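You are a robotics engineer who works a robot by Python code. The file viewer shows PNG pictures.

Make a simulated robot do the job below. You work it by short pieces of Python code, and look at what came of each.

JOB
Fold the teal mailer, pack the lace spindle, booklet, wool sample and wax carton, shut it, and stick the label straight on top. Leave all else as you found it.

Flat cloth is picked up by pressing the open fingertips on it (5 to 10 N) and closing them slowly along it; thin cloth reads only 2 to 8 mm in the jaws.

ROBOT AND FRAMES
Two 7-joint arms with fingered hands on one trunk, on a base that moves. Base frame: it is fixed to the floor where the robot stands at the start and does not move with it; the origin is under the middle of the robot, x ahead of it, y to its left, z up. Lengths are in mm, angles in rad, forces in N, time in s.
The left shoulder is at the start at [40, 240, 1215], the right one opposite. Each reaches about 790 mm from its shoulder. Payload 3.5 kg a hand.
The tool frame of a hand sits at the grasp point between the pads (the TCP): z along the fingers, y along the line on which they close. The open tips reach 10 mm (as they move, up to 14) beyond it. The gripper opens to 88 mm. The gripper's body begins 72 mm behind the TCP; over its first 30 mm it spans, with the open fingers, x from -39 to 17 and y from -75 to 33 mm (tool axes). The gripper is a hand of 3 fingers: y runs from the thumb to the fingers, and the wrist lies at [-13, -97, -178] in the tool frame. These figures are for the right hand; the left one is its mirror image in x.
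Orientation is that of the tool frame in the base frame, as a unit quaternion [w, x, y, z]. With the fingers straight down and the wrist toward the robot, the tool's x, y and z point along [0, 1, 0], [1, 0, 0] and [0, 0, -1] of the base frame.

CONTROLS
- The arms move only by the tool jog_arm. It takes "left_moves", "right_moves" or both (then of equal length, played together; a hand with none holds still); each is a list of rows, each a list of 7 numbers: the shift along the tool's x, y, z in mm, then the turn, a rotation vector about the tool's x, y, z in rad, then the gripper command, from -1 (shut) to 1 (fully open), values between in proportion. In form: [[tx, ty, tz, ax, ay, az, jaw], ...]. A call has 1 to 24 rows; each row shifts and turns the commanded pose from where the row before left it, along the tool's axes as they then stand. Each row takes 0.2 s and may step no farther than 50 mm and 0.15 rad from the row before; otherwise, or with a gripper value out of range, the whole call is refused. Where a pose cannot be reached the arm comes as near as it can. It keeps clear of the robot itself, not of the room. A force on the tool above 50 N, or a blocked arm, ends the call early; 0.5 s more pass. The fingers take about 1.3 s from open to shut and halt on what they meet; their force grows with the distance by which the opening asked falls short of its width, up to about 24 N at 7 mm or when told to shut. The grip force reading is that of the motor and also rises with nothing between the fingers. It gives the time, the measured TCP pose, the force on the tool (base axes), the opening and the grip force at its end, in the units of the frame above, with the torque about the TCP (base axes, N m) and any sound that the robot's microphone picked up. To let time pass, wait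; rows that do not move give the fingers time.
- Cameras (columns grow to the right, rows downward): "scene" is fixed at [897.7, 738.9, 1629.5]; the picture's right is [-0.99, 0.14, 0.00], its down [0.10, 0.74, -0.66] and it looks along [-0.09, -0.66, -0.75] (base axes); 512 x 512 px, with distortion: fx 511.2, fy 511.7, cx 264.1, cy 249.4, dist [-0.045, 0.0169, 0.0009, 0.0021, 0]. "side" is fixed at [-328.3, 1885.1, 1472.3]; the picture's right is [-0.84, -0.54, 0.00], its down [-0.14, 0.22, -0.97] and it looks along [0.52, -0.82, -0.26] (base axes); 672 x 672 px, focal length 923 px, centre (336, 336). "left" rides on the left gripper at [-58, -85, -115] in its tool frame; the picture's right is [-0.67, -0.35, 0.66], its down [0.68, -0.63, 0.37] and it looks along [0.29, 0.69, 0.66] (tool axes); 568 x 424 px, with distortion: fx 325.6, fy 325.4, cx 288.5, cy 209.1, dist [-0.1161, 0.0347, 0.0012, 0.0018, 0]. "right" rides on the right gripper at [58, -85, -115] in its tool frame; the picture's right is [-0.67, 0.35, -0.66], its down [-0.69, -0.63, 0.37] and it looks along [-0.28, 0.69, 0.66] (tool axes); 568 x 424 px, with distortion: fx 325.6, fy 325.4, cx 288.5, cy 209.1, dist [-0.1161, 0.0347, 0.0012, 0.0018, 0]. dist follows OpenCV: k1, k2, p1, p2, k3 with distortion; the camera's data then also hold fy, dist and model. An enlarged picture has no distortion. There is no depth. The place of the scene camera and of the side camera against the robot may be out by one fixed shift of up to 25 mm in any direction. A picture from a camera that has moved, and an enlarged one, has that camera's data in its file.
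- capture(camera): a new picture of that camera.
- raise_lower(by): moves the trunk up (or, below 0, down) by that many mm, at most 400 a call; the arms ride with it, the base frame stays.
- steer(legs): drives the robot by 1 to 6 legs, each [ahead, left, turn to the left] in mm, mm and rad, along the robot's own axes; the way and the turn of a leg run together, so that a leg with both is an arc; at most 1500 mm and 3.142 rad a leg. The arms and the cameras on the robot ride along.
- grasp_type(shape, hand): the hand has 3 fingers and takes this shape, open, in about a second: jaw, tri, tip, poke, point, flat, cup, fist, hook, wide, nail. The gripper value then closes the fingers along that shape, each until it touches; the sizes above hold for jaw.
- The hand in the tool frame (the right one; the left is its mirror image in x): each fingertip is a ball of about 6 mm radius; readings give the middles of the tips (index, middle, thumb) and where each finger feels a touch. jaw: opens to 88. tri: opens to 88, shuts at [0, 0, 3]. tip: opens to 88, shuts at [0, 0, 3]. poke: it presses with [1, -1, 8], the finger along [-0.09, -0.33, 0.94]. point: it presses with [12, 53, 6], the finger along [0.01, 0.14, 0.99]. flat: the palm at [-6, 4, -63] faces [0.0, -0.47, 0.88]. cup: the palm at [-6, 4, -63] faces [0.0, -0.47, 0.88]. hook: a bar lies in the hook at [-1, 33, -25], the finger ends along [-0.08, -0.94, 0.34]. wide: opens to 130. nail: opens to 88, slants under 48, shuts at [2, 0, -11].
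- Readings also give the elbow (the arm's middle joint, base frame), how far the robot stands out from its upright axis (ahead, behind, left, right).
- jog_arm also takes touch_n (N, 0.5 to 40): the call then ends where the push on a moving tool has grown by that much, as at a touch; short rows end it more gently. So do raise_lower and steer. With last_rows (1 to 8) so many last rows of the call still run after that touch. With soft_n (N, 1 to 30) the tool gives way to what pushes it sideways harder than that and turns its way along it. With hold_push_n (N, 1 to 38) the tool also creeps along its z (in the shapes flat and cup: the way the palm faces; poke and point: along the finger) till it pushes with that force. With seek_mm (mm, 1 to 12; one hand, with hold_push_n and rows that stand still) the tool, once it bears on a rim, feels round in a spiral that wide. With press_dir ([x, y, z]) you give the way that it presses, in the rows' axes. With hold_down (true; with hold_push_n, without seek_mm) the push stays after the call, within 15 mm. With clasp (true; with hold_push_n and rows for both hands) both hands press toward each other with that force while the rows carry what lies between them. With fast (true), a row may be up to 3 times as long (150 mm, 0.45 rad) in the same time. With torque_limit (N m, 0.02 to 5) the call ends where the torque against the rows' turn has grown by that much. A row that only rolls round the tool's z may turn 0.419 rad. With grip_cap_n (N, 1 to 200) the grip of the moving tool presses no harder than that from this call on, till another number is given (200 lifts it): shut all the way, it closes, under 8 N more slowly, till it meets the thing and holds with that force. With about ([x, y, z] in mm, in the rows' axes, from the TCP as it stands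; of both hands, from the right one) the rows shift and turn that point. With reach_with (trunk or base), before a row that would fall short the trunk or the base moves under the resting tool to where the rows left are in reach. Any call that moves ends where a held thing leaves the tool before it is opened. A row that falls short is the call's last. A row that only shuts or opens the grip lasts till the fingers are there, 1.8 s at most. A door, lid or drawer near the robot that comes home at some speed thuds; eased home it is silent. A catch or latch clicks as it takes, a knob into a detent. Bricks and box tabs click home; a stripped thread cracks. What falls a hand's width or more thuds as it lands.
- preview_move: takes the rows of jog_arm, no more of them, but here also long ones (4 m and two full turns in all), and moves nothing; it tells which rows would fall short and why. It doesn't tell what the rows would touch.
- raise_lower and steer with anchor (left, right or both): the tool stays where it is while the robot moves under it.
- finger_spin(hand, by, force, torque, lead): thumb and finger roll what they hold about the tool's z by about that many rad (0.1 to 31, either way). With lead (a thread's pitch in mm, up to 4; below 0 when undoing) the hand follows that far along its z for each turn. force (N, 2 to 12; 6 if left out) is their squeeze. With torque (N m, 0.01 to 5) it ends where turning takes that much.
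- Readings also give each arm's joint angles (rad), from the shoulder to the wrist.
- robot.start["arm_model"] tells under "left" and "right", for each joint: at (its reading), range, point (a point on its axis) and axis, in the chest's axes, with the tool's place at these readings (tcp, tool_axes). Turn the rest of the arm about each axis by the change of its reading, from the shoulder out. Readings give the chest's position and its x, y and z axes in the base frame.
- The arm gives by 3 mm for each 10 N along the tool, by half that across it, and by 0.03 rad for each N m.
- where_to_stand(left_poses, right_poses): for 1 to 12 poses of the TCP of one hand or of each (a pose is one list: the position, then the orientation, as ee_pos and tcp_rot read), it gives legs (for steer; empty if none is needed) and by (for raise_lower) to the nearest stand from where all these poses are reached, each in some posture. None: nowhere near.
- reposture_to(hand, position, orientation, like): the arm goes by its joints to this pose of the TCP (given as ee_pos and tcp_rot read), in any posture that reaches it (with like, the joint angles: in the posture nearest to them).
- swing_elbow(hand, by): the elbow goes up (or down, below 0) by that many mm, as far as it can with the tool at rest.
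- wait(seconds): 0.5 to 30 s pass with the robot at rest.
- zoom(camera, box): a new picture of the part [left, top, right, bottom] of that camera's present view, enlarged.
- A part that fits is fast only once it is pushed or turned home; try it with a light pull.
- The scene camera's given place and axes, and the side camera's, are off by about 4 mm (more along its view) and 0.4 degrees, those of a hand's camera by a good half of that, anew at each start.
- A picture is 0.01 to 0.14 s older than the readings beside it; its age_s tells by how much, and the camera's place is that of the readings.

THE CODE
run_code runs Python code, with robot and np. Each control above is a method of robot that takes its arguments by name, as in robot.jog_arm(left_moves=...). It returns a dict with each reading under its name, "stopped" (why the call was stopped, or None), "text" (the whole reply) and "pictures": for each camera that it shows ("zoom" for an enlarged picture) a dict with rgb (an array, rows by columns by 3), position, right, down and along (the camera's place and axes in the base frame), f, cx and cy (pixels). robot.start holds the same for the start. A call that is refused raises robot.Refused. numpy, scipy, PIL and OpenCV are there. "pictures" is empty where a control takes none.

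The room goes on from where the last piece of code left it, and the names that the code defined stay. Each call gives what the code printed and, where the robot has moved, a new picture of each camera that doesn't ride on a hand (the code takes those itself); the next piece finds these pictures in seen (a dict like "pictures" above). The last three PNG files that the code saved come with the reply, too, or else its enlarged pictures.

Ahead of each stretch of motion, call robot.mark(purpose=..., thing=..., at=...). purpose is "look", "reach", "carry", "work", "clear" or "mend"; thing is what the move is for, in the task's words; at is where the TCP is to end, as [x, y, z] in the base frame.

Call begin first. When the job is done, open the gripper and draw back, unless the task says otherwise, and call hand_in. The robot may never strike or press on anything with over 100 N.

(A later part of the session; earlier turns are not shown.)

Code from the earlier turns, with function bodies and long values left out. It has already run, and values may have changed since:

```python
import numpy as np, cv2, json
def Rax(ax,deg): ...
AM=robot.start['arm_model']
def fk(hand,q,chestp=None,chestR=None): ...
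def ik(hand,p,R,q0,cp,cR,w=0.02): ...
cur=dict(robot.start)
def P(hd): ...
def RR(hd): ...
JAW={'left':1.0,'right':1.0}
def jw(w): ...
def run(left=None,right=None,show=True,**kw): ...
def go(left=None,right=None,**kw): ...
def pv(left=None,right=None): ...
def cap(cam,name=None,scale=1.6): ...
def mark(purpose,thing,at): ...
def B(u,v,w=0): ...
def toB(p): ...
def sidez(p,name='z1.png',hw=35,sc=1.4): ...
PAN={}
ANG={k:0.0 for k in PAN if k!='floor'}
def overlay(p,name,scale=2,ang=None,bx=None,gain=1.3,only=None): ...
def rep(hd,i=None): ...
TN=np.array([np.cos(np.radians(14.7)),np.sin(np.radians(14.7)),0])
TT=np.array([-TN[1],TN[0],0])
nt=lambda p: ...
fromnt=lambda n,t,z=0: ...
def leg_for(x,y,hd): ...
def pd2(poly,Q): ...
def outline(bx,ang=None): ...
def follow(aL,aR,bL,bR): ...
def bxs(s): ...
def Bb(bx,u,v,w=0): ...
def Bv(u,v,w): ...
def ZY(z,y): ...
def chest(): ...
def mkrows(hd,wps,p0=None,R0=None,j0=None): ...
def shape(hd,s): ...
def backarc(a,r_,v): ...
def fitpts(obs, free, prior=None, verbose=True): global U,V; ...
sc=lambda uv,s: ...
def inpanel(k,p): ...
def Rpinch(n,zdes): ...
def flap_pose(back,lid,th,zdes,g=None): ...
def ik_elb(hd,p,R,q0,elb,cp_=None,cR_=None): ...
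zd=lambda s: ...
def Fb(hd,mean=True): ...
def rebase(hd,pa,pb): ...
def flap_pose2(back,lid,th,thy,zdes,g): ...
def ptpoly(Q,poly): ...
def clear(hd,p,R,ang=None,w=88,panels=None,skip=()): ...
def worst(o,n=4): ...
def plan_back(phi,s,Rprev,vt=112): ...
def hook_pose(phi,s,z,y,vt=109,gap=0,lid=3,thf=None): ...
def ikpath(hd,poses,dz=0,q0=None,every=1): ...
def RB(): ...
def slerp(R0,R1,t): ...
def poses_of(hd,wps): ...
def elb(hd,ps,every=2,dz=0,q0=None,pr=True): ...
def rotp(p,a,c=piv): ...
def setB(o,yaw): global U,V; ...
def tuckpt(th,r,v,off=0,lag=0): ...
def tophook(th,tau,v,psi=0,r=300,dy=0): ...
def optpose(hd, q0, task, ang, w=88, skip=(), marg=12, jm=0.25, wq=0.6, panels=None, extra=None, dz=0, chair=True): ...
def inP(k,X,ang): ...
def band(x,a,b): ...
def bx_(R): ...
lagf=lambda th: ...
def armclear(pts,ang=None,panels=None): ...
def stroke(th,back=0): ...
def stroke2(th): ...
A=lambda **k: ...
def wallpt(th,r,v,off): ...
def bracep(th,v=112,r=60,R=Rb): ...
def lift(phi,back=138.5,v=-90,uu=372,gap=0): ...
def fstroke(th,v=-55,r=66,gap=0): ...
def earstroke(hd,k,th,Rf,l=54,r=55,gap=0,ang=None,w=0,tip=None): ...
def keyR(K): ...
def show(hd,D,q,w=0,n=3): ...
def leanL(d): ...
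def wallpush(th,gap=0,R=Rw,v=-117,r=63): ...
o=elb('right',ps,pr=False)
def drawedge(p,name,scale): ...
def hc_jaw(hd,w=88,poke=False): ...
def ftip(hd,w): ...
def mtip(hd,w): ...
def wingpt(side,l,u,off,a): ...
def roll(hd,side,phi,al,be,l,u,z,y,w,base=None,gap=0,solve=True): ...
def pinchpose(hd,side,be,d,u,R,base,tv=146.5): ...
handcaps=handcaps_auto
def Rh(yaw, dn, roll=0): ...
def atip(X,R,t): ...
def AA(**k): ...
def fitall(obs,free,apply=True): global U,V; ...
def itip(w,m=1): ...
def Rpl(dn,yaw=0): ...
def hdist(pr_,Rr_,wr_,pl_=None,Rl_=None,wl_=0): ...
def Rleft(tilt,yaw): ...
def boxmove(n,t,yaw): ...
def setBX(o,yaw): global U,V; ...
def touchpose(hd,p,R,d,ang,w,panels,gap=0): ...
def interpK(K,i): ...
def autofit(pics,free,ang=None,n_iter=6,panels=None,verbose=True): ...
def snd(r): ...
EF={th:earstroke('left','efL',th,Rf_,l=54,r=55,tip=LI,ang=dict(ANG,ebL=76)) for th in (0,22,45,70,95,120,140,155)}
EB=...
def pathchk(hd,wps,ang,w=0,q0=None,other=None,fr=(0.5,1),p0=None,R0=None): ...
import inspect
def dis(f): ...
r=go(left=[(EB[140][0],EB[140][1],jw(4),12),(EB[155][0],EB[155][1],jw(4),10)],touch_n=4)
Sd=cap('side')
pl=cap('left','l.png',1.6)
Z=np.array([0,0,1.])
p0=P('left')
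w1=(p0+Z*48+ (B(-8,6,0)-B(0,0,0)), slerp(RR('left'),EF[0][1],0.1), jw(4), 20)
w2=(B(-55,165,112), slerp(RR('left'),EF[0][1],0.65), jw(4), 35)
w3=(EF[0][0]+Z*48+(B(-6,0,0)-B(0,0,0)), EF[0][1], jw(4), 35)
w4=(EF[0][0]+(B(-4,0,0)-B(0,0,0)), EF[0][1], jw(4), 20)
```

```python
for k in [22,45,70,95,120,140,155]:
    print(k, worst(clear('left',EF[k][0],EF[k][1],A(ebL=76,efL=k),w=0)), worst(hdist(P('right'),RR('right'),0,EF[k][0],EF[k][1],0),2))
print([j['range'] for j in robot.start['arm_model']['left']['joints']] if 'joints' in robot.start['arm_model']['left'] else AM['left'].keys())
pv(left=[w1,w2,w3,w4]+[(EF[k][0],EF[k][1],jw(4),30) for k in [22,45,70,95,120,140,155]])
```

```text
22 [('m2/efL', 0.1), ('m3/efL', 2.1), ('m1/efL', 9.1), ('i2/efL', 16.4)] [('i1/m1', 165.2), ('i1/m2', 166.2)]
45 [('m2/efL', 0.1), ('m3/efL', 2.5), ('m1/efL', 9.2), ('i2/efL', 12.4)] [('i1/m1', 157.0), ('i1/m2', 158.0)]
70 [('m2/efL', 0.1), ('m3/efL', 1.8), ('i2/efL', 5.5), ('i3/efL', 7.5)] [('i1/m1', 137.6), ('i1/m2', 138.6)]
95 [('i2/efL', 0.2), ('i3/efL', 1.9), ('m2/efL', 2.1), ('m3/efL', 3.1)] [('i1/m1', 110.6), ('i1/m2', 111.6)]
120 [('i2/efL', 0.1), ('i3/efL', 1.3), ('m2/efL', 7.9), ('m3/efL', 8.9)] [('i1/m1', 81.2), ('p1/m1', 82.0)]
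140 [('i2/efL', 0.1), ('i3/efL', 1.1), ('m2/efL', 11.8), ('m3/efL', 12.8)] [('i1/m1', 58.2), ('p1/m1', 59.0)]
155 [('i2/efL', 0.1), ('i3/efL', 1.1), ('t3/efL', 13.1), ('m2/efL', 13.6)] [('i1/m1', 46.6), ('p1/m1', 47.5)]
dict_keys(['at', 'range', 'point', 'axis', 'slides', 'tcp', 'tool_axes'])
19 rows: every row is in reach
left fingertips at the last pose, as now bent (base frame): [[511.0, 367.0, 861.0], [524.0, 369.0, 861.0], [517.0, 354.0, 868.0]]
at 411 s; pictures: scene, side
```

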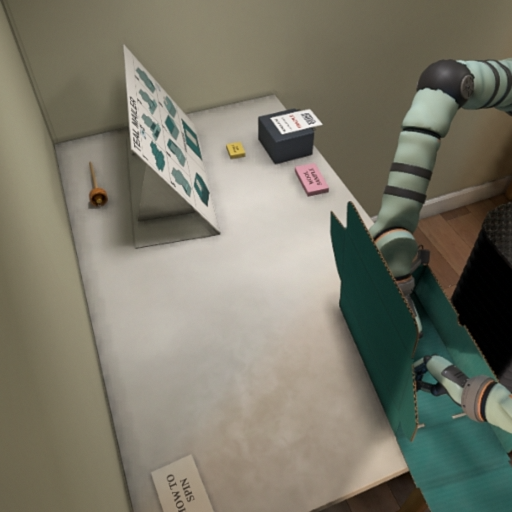

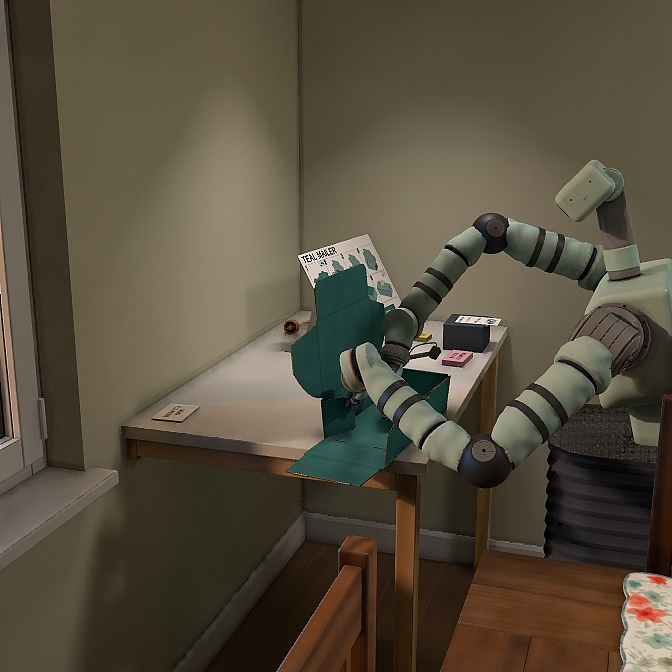

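```python
mark('reach','teal mailer: left front ear',w4[0])
w4=(EF[0][0]+(B(-7,0,0)-B(0,0,0)), EF[0][1], jw(4), 20)
w3=(EF[0][0]+Z*46+(B(-9,0,0)-B(0,0,0)), EF[0][1], jw(4), 35)
r=go(left=[w1,w2,w3,w4])
rep('left')
ANG['ebL']=76
Sd=cap('side'); overlay(Sd,'ov.png',scale=2)
pl=cap('left'); overlay(pl,'ovl.png',scale=2)
sidez(B(0,140,50),'z1.png',hw=80,sc=1.4)
```

```text
t 413.8 stopped: None
 left pos [436.0, 449.0, 856.5] F [0.4, -0.4, 0.2] T [0.01, -0.02, 0.0] w 1.2 g 0.1
 right pos [576.2, 260.3, 811.4] F [-1.4, 0.8, 18.9] T [-0.04, -0.02, -0.04] w 0.2 g 24.2
  right_still pressing with: 20
  left joints allow a turn about the tool's z of: [0.524, -2.618]
  stops so far: 1, the hardest at 52 N
left tips(tool) [[-4.2, -3.9, -1.2], [8.9, -5.0, -2.4], [1.6, 9.8, -5.4]] in box frame [array([-117. ,  191. ,   52.6]), array([-104.4,  194.2,   54.8]), array([-110.6,  180.1,   61.4])]
at 414 s; pictures: scene, side, ov.png, ovl.png, z1.png
```

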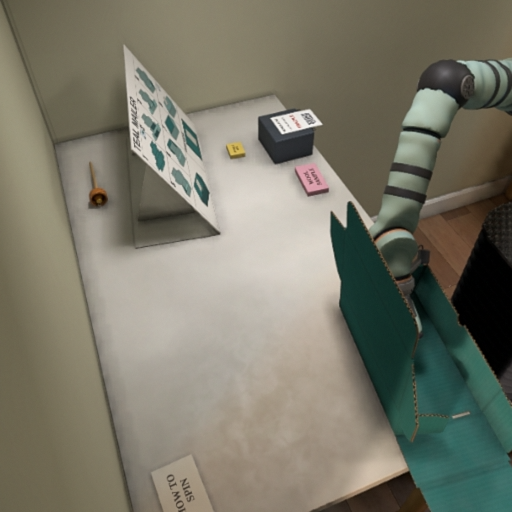

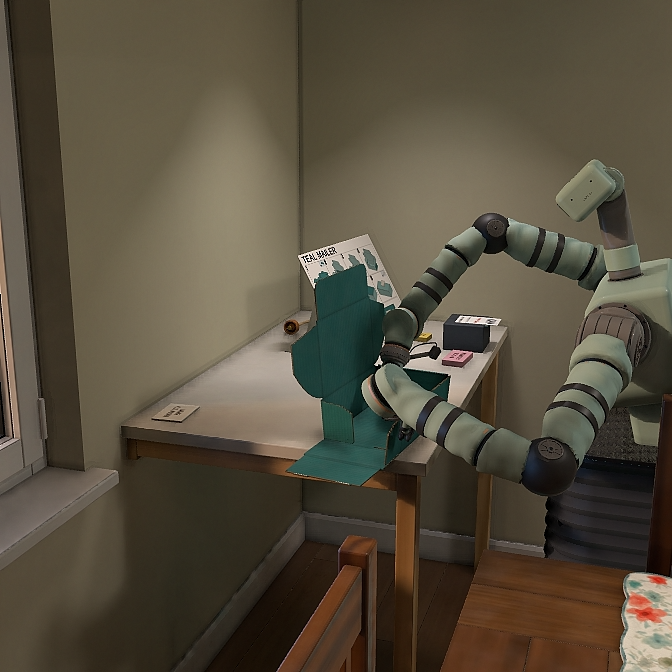

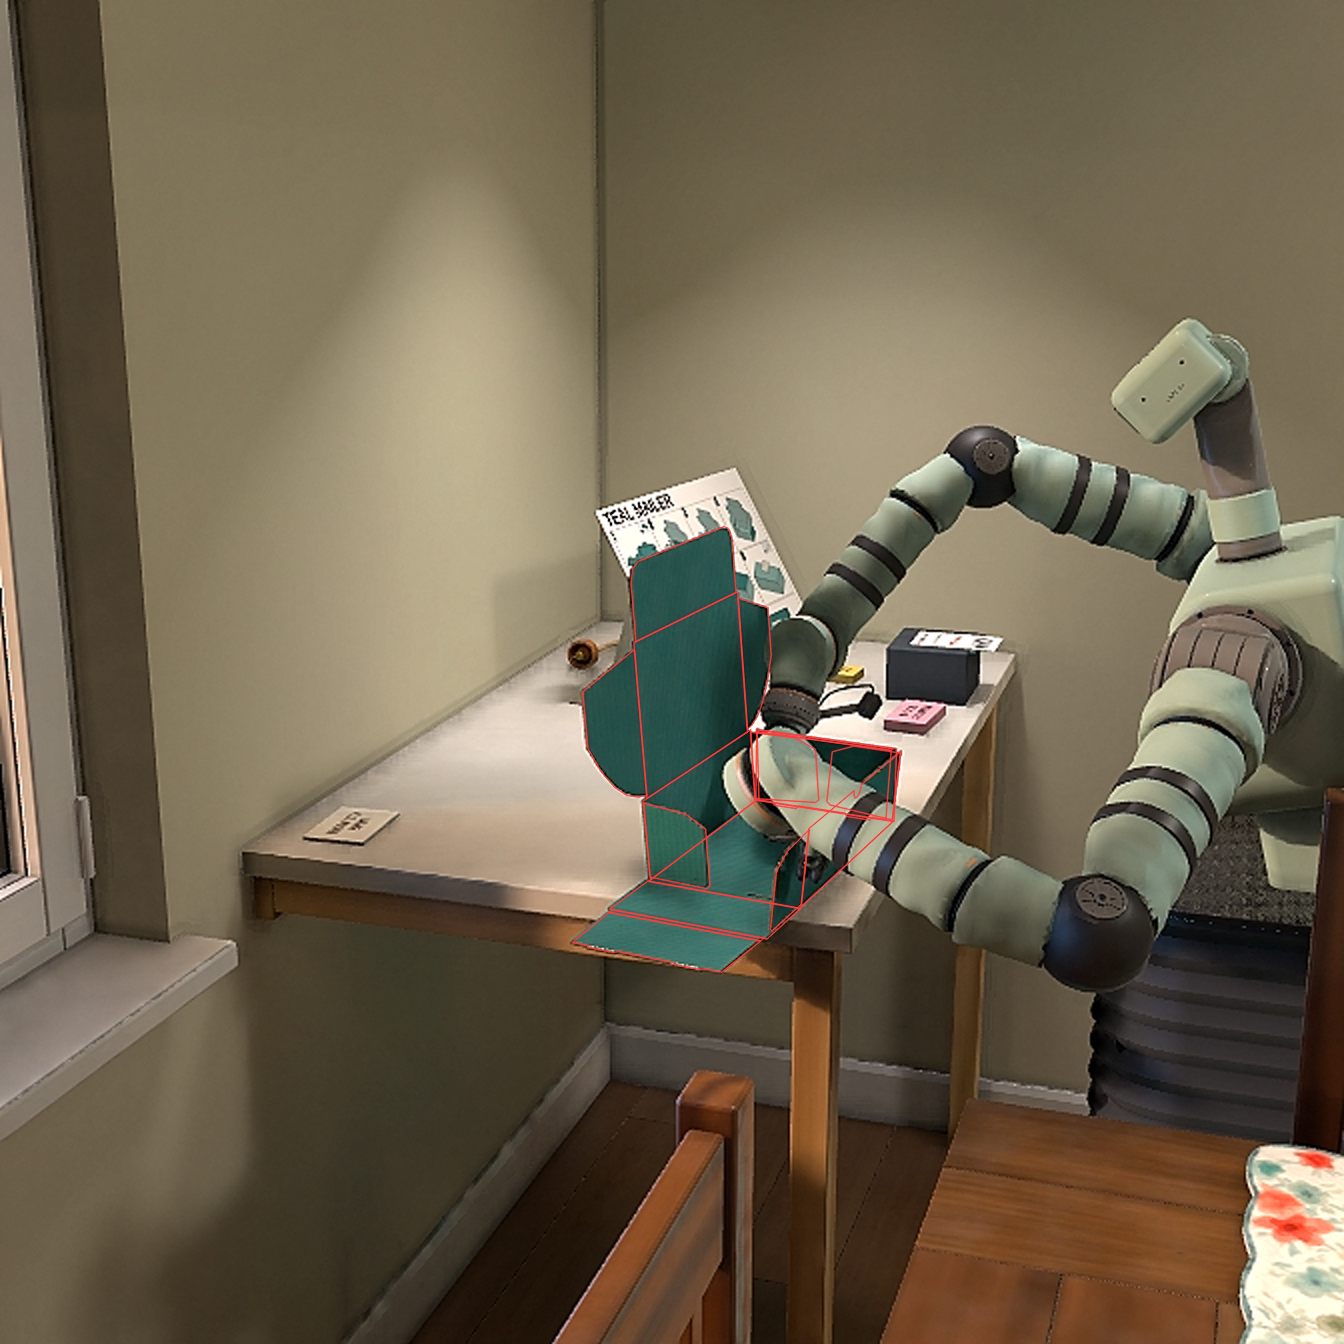

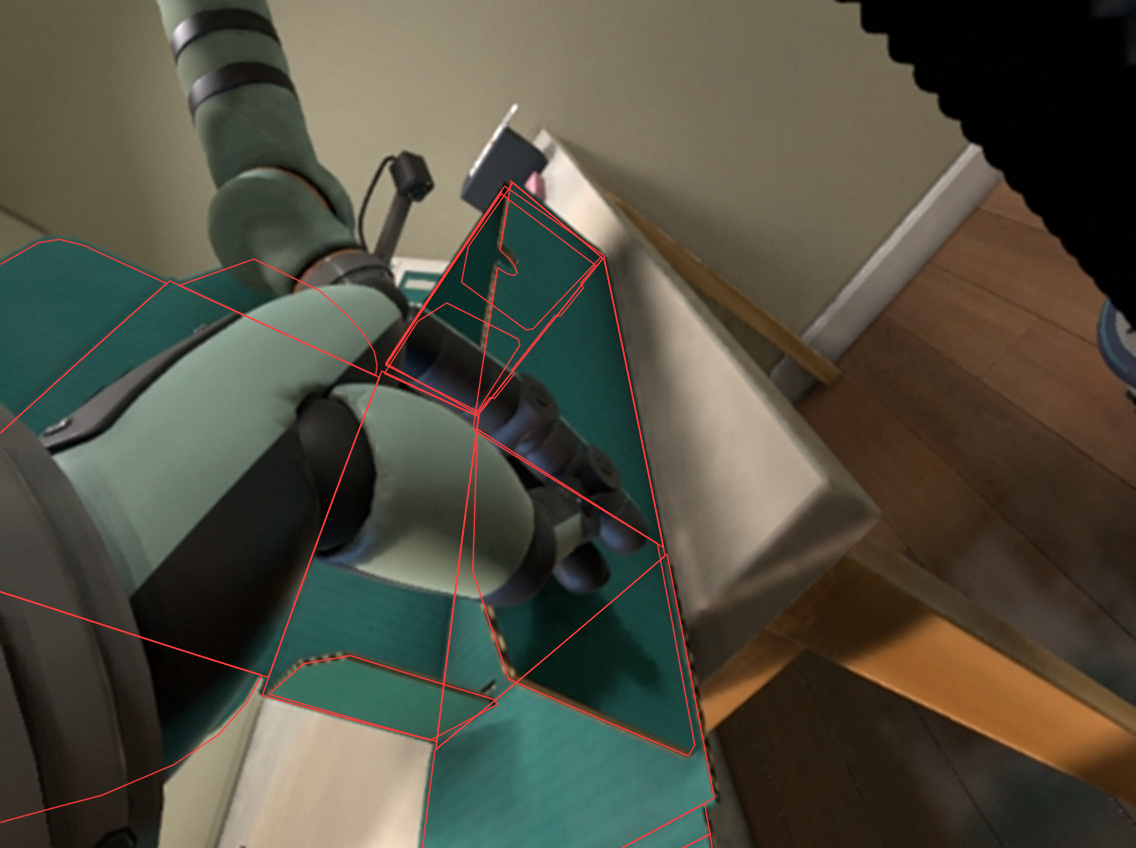

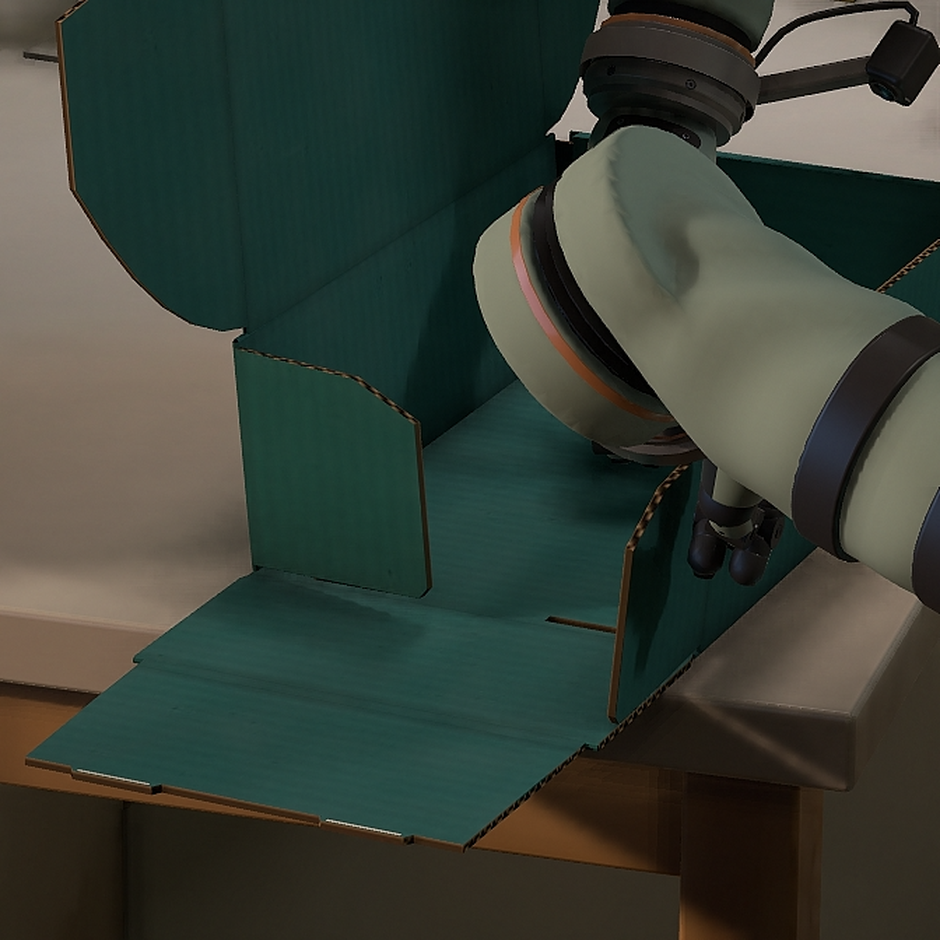

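```python
mark('work','teal mailer: left front ear',EF[155][0])
r=go(left=[(EF[k][0],EF[k][1],jw(4),14) for k in [0,22,45,70,95,120,140,155]],touch_n=5)
rep('left'); snd(r)
ANG['efL']=148
Sd=cap('side'); 
pl=cap('left'); overlay(pl,'ovl.png',scale=2)
sidez(B(0,140,50),'z1.png',hw=80,sc=1.4)
```

```text
t 421.2 stopped: None
 left pos [513.4, 360.9, 860.4] F [0.9, 0.7, 0.5] T [-0.04, 0.01, -0.02] w 1.2 g 0.0
 right pos [576.3, 260.3, 811.4] F [-1.4, -1.1, 20.1] T [0.01, 0.01, 0.02] w 0.2 g 24.2
  right_still pressing with: 20
  left joints allow a turn about the tool's z of: [0.349, -2.793]
  stops so far: 1, the hardest at 52 N
left tips(tool) [[-4.2, -3.9, -1.2], [8.9, -5.0, -2.4], [1.6, 9.8, -5.4]] in box frame [array([-50.4,  94.8,  57.8]), array([-37.2,  95.1,  57.1]), array([-44.7,  81.9,  64.2])]
SOUND: []
at 421 s; pictures: scene, side, ovl.png, z1.png
```

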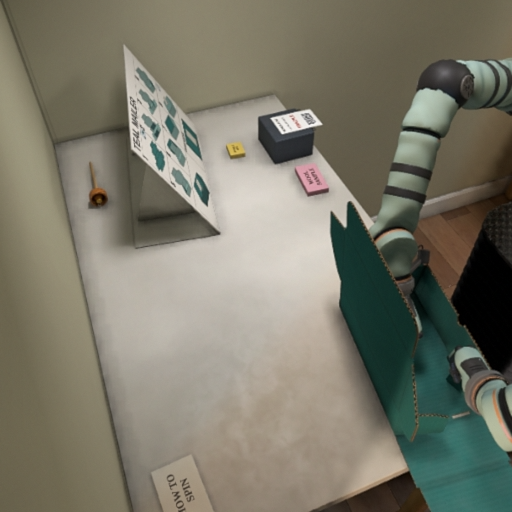

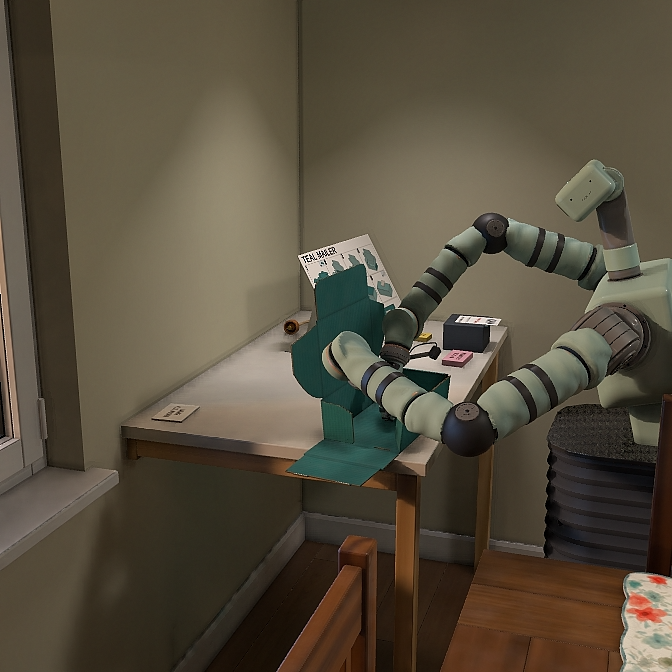

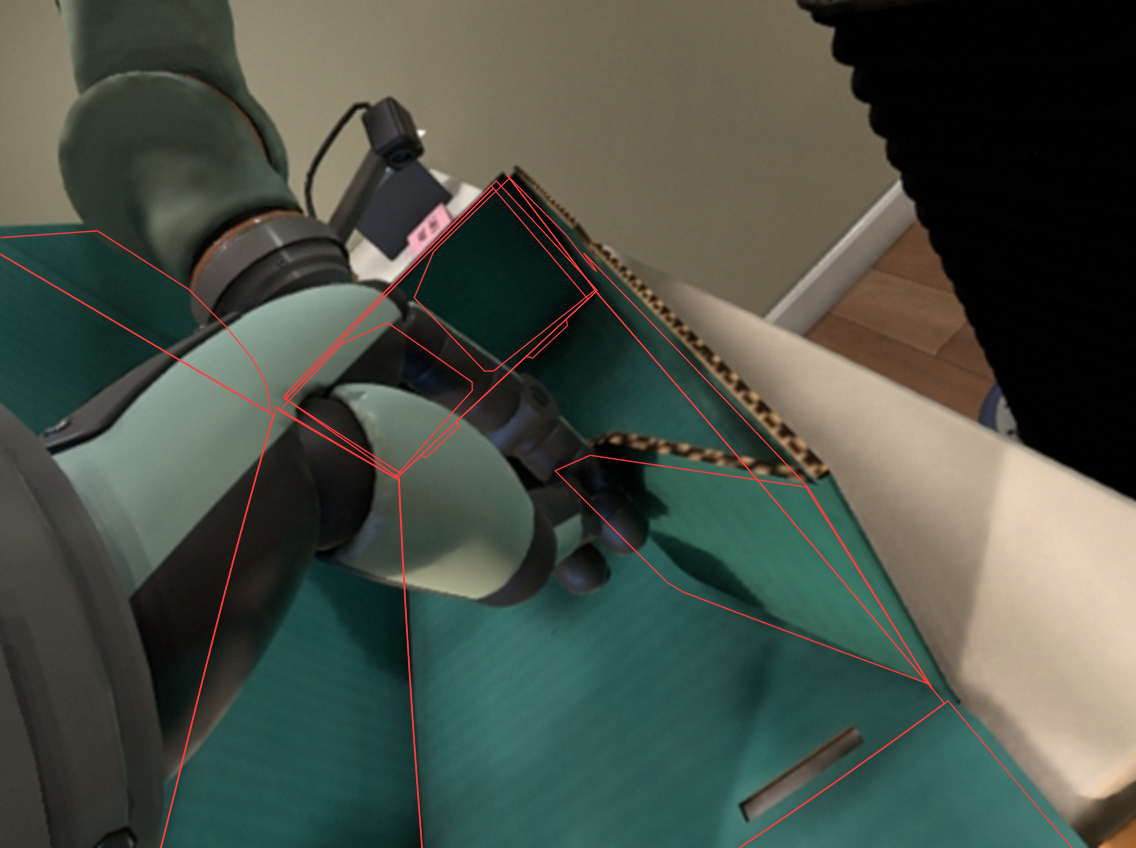

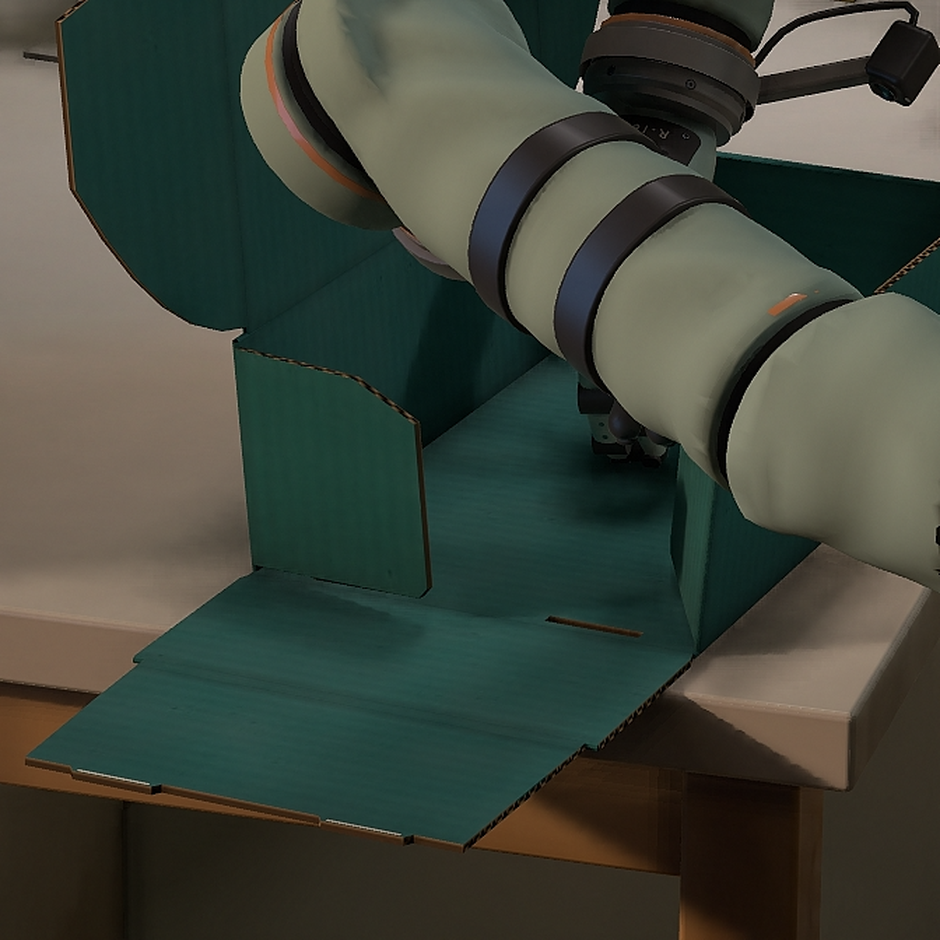

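```python
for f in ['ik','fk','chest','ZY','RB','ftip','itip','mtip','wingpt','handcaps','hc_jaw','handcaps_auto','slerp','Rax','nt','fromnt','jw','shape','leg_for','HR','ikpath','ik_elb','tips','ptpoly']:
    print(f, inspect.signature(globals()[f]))
print(AM['left']['range'])
q0=np.array(cur['left_joint angles']); print(q0)
o=fk('left',q0,chest()); print(type(o),len(o)); print(o)
o=ik('left',P('left'),RR('left'),q0,chest()); print(o)
print(handcaps('left',88))
print(ftip('left',88) if True else None)
print(PAN.keys())
print({k:v for k,v in PAN.items() if k in ('sL','tL','iL','efL','ebL','flL','tuck','lid')})
```

```text
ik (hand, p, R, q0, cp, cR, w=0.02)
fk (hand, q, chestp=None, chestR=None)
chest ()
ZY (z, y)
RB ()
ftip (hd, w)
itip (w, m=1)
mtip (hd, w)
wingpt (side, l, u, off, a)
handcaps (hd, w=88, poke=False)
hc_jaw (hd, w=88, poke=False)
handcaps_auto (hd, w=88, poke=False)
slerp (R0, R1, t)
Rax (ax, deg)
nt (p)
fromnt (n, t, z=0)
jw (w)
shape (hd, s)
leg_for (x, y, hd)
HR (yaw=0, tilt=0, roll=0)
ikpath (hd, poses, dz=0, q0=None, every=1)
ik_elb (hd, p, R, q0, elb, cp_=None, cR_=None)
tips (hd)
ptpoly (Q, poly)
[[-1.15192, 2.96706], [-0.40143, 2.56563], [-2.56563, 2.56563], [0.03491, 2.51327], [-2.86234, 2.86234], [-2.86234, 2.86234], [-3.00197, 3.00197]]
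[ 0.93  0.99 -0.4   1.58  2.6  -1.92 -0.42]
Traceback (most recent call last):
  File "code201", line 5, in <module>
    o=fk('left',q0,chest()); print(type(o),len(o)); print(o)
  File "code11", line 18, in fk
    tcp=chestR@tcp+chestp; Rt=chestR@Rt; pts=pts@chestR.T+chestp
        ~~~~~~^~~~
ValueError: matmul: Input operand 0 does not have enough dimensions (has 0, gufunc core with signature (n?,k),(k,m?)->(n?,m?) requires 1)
at 421 s; pictures: none, as the robot has not moved
```

```python
cp,cR=chest()
o=fk('left',q0,cp,cR); print(len(o)); print([np.round(x,2) for x in o])
o=ik('left',P('left'),RR('left'),q0,cp,cR); print([np.round(x,2) for x in o])
for c in handcaps('left',88): print(c)
print(ftip('left',88), itip(88), mtip('left',88))
print(PAN.keys())
for k in ('sL','tL','iL','efL','ebL','flL','tuck','lid'): print(k,PAN[k])
print(wingpt('L',150,0,0,A()), toB(wingpt('L',150,0,0,A())) if not isinstance(wingpt('L',150,0,0,A()),tuple) else '')
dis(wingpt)
```

```text
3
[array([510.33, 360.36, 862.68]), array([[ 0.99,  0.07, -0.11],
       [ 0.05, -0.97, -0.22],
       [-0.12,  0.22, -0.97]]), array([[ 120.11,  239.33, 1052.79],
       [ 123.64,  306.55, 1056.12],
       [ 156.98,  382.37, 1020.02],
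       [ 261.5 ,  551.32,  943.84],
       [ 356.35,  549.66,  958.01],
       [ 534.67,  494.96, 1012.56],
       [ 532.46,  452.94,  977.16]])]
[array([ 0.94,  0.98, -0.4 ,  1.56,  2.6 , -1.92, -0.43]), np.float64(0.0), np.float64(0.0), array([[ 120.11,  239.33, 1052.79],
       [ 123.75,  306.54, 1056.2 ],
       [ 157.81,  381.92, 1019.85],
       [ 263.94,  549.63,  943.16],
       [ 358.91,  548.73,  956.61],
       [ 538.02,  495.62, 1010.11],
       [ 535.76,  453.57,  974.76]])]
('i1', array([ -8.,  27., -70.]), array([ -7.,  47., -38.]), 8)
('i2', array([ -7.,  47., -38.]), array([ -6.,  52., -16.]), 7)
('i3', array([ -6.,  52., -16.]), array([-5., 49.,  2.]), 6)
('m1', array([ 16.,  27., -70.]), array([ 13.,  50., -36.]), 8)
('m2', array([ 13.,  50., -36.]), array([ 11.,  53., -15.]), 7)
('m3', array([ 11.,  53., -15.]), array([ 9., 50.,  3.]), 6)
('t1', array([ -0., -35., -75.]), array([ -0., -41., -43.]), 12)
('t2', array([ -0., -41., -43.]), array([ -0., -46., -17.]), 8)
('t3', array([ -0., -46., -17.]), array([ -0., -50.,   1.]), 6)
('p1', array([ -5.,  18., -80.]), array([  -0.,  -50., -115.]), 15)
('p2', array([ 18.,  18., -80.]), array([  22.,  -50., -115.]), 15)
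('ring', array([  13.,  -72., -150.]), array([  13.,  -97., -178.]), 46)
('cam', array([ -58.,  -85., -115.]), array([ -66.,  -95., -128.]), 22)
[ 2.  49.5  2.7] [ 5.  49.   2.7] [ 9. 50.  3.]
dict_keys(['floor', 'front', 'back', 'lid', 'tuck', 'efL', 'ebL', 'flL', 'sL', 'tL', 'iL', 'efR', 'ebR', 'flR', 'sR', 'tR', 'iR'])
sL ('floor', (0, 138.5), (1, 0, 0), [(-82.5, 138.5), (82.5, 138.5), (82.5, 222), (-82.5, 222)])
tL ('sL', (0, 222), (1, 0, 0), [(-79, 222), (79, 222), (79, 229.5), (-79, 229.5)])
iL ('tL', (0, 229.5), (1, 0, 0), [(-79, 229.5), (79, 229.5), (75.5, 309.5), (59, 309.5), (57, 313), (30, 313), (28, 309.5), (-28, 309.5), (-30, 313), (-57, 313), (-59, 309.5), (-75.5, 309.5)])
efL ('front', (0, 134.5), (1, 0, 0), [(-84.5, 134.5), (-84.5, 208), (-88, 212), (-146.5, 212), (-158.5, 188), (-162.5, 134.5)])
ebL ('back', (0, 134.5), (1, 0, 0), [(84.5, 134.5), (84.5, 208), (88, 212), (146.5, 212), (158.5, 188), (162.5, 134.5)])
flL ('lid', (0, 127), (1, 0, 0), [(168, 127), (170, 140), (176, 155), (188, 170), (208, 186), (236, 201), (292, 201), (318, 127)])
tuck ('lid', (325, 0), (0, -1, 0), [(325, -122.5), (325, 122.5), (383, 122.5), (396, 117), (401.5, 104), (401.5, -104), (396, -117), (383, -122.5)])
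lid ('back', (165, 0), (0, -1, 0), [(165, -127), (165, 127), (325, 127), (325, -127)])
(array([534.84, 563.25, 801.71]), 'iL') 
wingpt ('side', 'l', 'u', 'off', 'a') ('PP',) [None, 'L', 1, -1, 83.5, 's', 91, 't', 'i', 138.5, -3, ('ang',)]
at 421 s; pictures: none, as the robot has not moved
```

```python
base0=A(efL=76,ebL=76,sL=0,tL=0,iL=0)
def Rw(yaw,dn,roll=0):
    # hand pointing toward (cos yaw,-sin yaw) in box frame, dn below level, y up, roll about z
    a=np.radians(yaw); d=np.radians(dn)
    z=np.array([np.cos(d)*np.cos(a),-np.cos(d)*np.sin(a),-np.sin(d)])
    R=ZY(z,np.array([0,0,1.]))
    return RB()@R@Rax(np.array([0,0,1.]),roll)
def simpath(hd,poses,q=None,n=4,p0=None,R0=None):
    q=np.array(cur[hd+'_joint angles']) if q is None else q
    cp,cR=chest(); p0=P(hd) if p0 is None else p0; R0=RR(hd) if R0 is None else R0
    out=[]
    for p,R in poses:
        for t in np.linspace(0,1,n+1)[1:]:
            q,e1,e2,pts=ik(hd,p0+(p-p0)*t,slerp(R0,R,t),q,cp,cR)
        out.append((q.copy(),e1,e2,pts)); p0,R0=p,R
    return out
up1=(P('left')+Z*48,RR('left'))
for yaw in (45,60,75):
  for dn in (15,25,38):
    for rl in (0,25,-25):
        R=Rw(yaw,dn,rl)
        X=B(-55,295,-14)
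        p=X-R@ftip('left',88)
        mid=(B(-60,330,90),slerp(RR('left'),R,0.6))
        o=simpath('left',[up1,mid,(p,R)])[-1]
        q,e1,e2,pts=o
        print(yaw,dn,rl,'err',round(e1,1),q.round(2),'elb',np.round(nt(pts[3])),round(pts[3][2]),'wr',np.round(nt(pts[5])),round(pts[5][2]),worst(clear('left',p,R,base0,w=88),1))
```

```text
45 15 0 err 0.0 [ 0.6   0.44  1.12  0.72  2.71 -2.45 -0.83] elb [319. 394.] 810 wr [486. 598.] 695 [('i2/iL', -3.4)]
45 15 25 err 6.1 [ 0.8   0.74  0.99  0.17  2.84 -2.84 -1.16] elb [366. 451.] 888 wr [526. 623.] 722 [('m2/iL', -6.9)]
45 15 -25 err 0.0 [ 0.3   0.3   0.81  1.19  2.62 -1.71 -0.8 ] elb [231. 370.] 771 wr [437. 557.] 704 [('i2/iL', -6.6)]
45 25 0 err 0.0 [ 0.48  0.46  0.91  0.95  2.63 -2.18 -0.91] elb [288. 404.] 801 wr [478. 608.] 733 [('i2/iL', -7.0)]
45 25 25 err 0.1 [ 0.74  0.71  0.91  0.38  2.8  -2.77 -1.07] elb [357. 447.] 875 wr [531. 639.] 750 [('m2/iL', -7.2)]
45 25 -25 err 0.0 [ 0.16  0.44  0.61  1.34  2.58 -1.45 -0.87] elb [195. 408.] 784 wr [430. 567.] 741 [('i2/iL', -8.0)]
45 38 0 err 0.0 [ 0.29  0.62  0.59  1.16  2.6  -1.79 -1.03] elb [240. 449.] 816 wr [474. 614.] 785 [('i2/iL', -7.5)]
45 38 25 err 0.0 [ 0.61  0.66  0.78  0.79  2.65 -2.49 -1.03] elb [326. 444.] 848 wr [529. 642.] 800 [('i2/iL', -8.2)]
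45 38 -25 err 0.0 [ 0.02  0.65  0.44  1.5   2.5  -1.17 -0.89] elb [164. 460.] 819 wr [427. 571.] 792 [('i3/iL', -6.4)]
60 15 0 err 8.0 [ 0.78  0.71  1.04  0.16  2.84 -2.84 -0.73] elb [364. 447.] 881 wr [521. 614.] 707 [('m2/iL', -3.9)]
60 15 25 err 19.5 [ 0.86  0.76  0.83  0.14  2.84 -2.84 -1.13] elb [383. 449.] 903 wr [553. 617.] 744 [('m2/iL', -7.3)]
60 15 -25 err 0.0 [ 0.58  0.39  1.14  0.84  2.64 -2.42 -0.36] elb [312. 384.] 801 wr [478. 597.] 704 [('i2/iL', -6.6)]
60 25 0 err 1.9 [ 0.79  0.75  0.95  0.2   2.8  -2.83 -0.73] elb [365. 454.] 890 wr [528. 634.] 735 [('i2/iL', -7.0)]
60 25 25 err 14.0 [ 0.88  0.81  0.68  0.14  2.84 -2.84 -1.13] elb [387. 455.] 917 wr [561. 631.] 771 [('m2/iL', -7.2)]
60 25 -25 err 0.0 [ 0.52  0.4   1.06  1.01  2.52 -2.3  -0.39] elb [297. 388.] 797 wr [474. 607.] 741 [('i2/iL', -8.0)]
60 38 0 err 0.0 [ 0.62  0.67  0.79  0.72  2.69 -2.52 -0.71] elb [330. 444.] 850 wr [528. 641.] 785 [('i2/iL', -7.5)]
60 38 25 err 6.8 [ 0.92  0.87  0.49  0.16  2.84 -2.84 -1.11] elb [394. 460.] 934 wr [575. 644.] 809 [('i2/iL', -8.2)]
60 38 -25 err 0.0 [ 0.31  0.58  0.67  1.2   2.5  -1.86 -0.6 ] elb [244. 438.] 809 wr [472. 612.] 792 [('m2/iL', -6.5)]
75 15 0 err 21.8 [ 0.84  0.74  0.88  0.14  2.84 -2.84 -0.68] elb [378. 446.] 895 wr [546. 611.] 730 [('m2/iL', -4.0)]
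75 15 25 err 32.8 [ 0.92  0.77  0.67  0.13  2.84 -2.84 -1.12] elb [398. 442.] 914 wr [580. 605.] 764 [('m2/iL', -7.3)]
75 15 -25 err 4.6 [ 0.78  0.73  0.99  0.15  2.84 -2.84 -0.3 ] elb [363. 450.] 883 wr [519. 619.] 711 [('i2/iL', -6.3)]
75 25 0 err 16.5 [ 0.86  0.79  0.73  0.14  2.84 -2.84 -0.73] elb [384. 453.] 910 wr [555. 628.] 759 [('m2/iL', -6.7)]
75 25 25 err 27.4 [ 0.96  0.82  0.5   0.13  2.84 -2.84 -1.16] elb [404. 446.] 929 wr [590. 616.] 792 [('m2/iL', -7.2)]
75 25 -25 err 0.0 [ 0.72  0.69  0.91  0.4   2.81 -2.78 -0.28] elb [353. 445.] 868 wr [526. 636.] 741 [('i2/iL', -8.0)]
75 38 0 err 9.0 [ 0.91  0.86  0.53  0.15  2.84 -2.84 -0.77] elb [392. 459.] 929 wr [570. 642.] 798 [('i2/iL', -7.5)]
75 38 25 err 20.0 [ 1.01  0.87  0.28  0.13  2.84 -2.84 -1.19] elb [413. 448.] 948 wr [606. 624.] 828 [('i2/iL', -6.9)]
75 38 -25 err 0.0 [ 0.59  0.67  0.75  0.78  2.66 -2.48 -0.38] elb [322. 445.] 846 wr [525. 641.] 792 [('m2/iL', -7.1)]
at 421 s; pictures: none, as the robot has not moved
```

```python
def boxdist(X,lo,hi):
    X=np.atleast_2d(X); Y=np.c_[X@TN[:3] if len(TN)==3 else X[:,:2]@TN, X@TT[:3] if len(TT)==3 else X[:,:2]@TT, X[:,2]]
    d=np.maximum(np.maximum(np.array(lo)-Y,Y-np.array(hi)),0); return np.linalg.norm(d,axis=1).min()
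DIN=((-600,504,700),(352,1500,750)); WT=((501,-794,700),(1153,298,800.5)); CH=((60,405,400),(125,460,1025))
def roomclear(hd,p,R,pts,w=88):
    out={}
    ts=np.linspace(0,1,11)[:,None]
    segs=[('upper',pts[1],pts[3],48),('elbow',pts[3],pts[3],55),('fore',pts[3],pts[5],45),('wrist',pts[5],pts[6],48)]
    segs+=[(n,p+R@a,p+R@b,r) for n,a,b,r in handcaps(hd,w)]
    for n,a,b,r in segs:
        X=a+(b-a)*ts
        for k,(lo,hi) in (('din',DIN),('tab',WT),('chair',CH)):
            out[n+'/'+k]=boxdist(X,lo,hi)-r
    return out
for yaw in (20,32,45):
  for dn in (25,32,38):
    for rl in (0,20,35):
        R=Rw(yaw,dn,rl)
        X=B(-64,272,-22)
        p=X-R@ftip('left',88)
        mid=(B(-90,300,90),slerp(RR('left'),R,0.6))
        q,e1,e2,pts=simpath('left',[up1,mid,(p,R)])[-1]
        print(yaw,dn,rl,'err',round(e1,1),q.round(2),'elb',np.round(nt(pts[3])),round(pts[3][2]),worst(roomclear('left',p,R,pts),2),worst(clear('left',p,R,base0,w=88),1))
```

```text
20 25 0 err 0.0 [ 0.14  0.17  0.75  1.53  2.39 -1.36 -1.3 ] elb [176. 337.] 758 [('f/o', -19.9), ('w/r', -0.4)] [('m2/iL', 0.4)]
20 25 20 err 0.0 [ 0.22  0.31  0.76  1.37  2.49 -1.63 -1.46] elb [207. 374.] 770 [('f/o', -35.6), ('w/r', 27.1)] [('m2/iL', -2.5)]
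20 25 35 err 0.0 [ 0.28  0.41  0.75  1.27  2.52 -1.81 -1.56] elb [229. 399.] 783 [('f/o', -26.5), ('e/l', 49.6)] [('m2/iL', -4.0)]
20 32 0 err 0.0 [ 0.09  0.21  0.71  1.64  2.25 -1.27 -1.19] elb [162. 349.] 761 [('f/o', -24.6), ('w/r', -4.9)] [('m2/iL', -2.6)]
20 32 20 err 0.0 [ 0.18  0.35  0.72  1.47  2.37 -1.55 -1.36] elb [194. 385.] 773 [('f/o', -28.3), ('e/l', 17.0)] [('m2/iL', -5.5)]
20 32 35 err 0.0 [ 0.24  0.45  0.71  1.37  2.43 -1.74 -1.47] elb [218. 410.] 787 [('f/o', -11.7), ('e/l', 38.4)] [('m2/iL', -7.1)]
20 38 0 err 0.0 [ 0.05  0.26  0.67  1.71  2.13 -1.2  -1.08] elb [151. 364.] 767 [('f/o', -14.7), ('e/l', -6.1)] [('m2/iL', -5.0)]
20 38 20 err 0.0 [ 0.14  0.39  0.69  1.55  2.28 -1.49 -1.27] elb [185. 398.] 779 [('f/o', -10.4), ('e/l', 5.4)] [('m2/iL', -7.7)]
20 38 35 err 0.0 [ 0.21  0.49  0.67  1.44  2.36 -1.68 -1.38] elb [211. 421.] 793 [('f/o', 2.8), ('e/l', 30.8)] [('m2/iL', -7.8)]
32 25 0 err 0.0 [ 0.18  0.37  0.64  1.33  2.6  -1.54 -1.26] elb [197. 389.] 775 [('f/o', -38.8), ('e/l', 18.2)] [('m2/iL', -0.9)]
32 25 20 err 0.0 [ 0.3   0.5   0.63  1.12  2.71 -1.85 -1.43] elb [238. 419.] 795 [('f/o', -29.3), ('e/l', 41.4)] [('m2/iL', -3.7)]
32 25 35 err 0.0 [ 0.38  0.59  0.6   0.99  2.76 -2.05 -1.54] elb [267. 436.] 814 [('f/o', -4.5), ('e/l', 38.1)] [('m2/iL', -5.3)]
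32 32 0 err 0.0 [ 0.13  0.41  0.62  1.44  2.48 -1.46 -1.18] elb [184. 400.] 780 [('f/o', -33.9), ('e/l', 3.8)] [('m2/iL', -4.2)]
32 32 20 err 0.0 [ 0.25  0.53  0.61  1.23  2.6  -1.76 -1.36] elb [225. 428.] 799 [('f/o', -14.1), ('e/l', 35.1)] [('m2/iL', -7.1)]
32 32 35 err 0.0 [ 0.34  0.62  0.57  1.1   2.66 -1.96 -1.47] elb [256. 445.] 817 [('f/o', 7.3), ('e/l', 34.1)] [('m2/iL', -7.5)]
32 38 0 err 0.0 [ 0.1   0.45  0.6   1.52  2.38 -1.39 -1.1 ] elb [174. 412.] 786 [('f/o', -15.1), ('e/l', -5.6)] [('m2/iL', -6.9)]
32 38 20 err 0.0 [ 0.22  0.57  0.58  1.32  2.52 -1.69 -1.29] elb [217. 438.] 804 [('f/o', -0.0), ('e/l', 30.2)] [('m2/iL', -7.7)]
32 38 35 err 0.0 [ 0.31  0.66  0.54  1.18  2.59 -1.9  -1.41] elb [248. 454.] 822 [('f/o', 19.1), ('e/l', 32.4)] [('m2/iL', -7.8)]
45 25 0 err 0.0 [ 0.36  0.44  0.75  1.07  2.68 -2.01 -1.02] elb [255. 402.] 790 [('f/o', -30.0), ('e/l', 54.4)] [('m1/iL', -3.2)]
45 25 20 err 0.0 [ 0.56  0.54  0.84  0.77  2.79 -2.49 -1.07] elb [314. 419.] 822 [('f/o', 10.3), ('e/l', 56.5)] [('m2/iL', -5.9)]
45 25 35 err 2.7 [ 0.68  0.62  0.86  0.6   2.84 -2.78 -1.11] elb [346. 430.] 850 [('f/o', 44.7), ('e/l', 69.2)] [('m2/iL', -7.6)]
45 32 0 err 0.0 [ 0.27  0.53  0.6   1.18  2.65 -1.8  -1.08] elb [231. 428.] 799 [('f/o', -18.9), ('e/l', 35.8)] [('m2/iL', -6.9)]
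45 32 20 err 0.0 [ 0.51  0.55  0.8   0.92  2.68 -2.37 -1.05] elb [301. 422.] 817 [('f/o', 10.3), ('e/l', 51.1)] [('m2/iL', -8.0)]
45 32 35 err 0.0 [ 0.61  0.66  0.68  0.73  2.81 -2.58 -1.19] elb [329. 441.] 848 [('f/o', 42.8), ('e/l', 61.2)] [('m2/iL', -7.8)]
45 38 0 err 0.0 [ 0.2   0.62  0.5   1.27  2.62 -1.66 -1.1 ] elb [215. 450.] 812 [('f/o', -2.5), ('e/l', 27.5)] [('m2/iL', -8.3)]
45 38 20 err 0.0 [ 0.48  0.56  0.77  1.02  2.6  -2.31 -1.01] elb [292. 426.] 816 [('f/o', 15.2), ('e/l', 47.2)] [('m2/iL', -7.7)]
45 38 35 err 0.0 [ 0.57  0.67  0.64  0.85  2.72 -2.48 -1.17] elb [319. 446.] 845 [('f/o', 44.0), ('e/l', 56.6)] [('m2/iL', -7.8)]
at 421 s; pictures: none, as the robot has not moved
```

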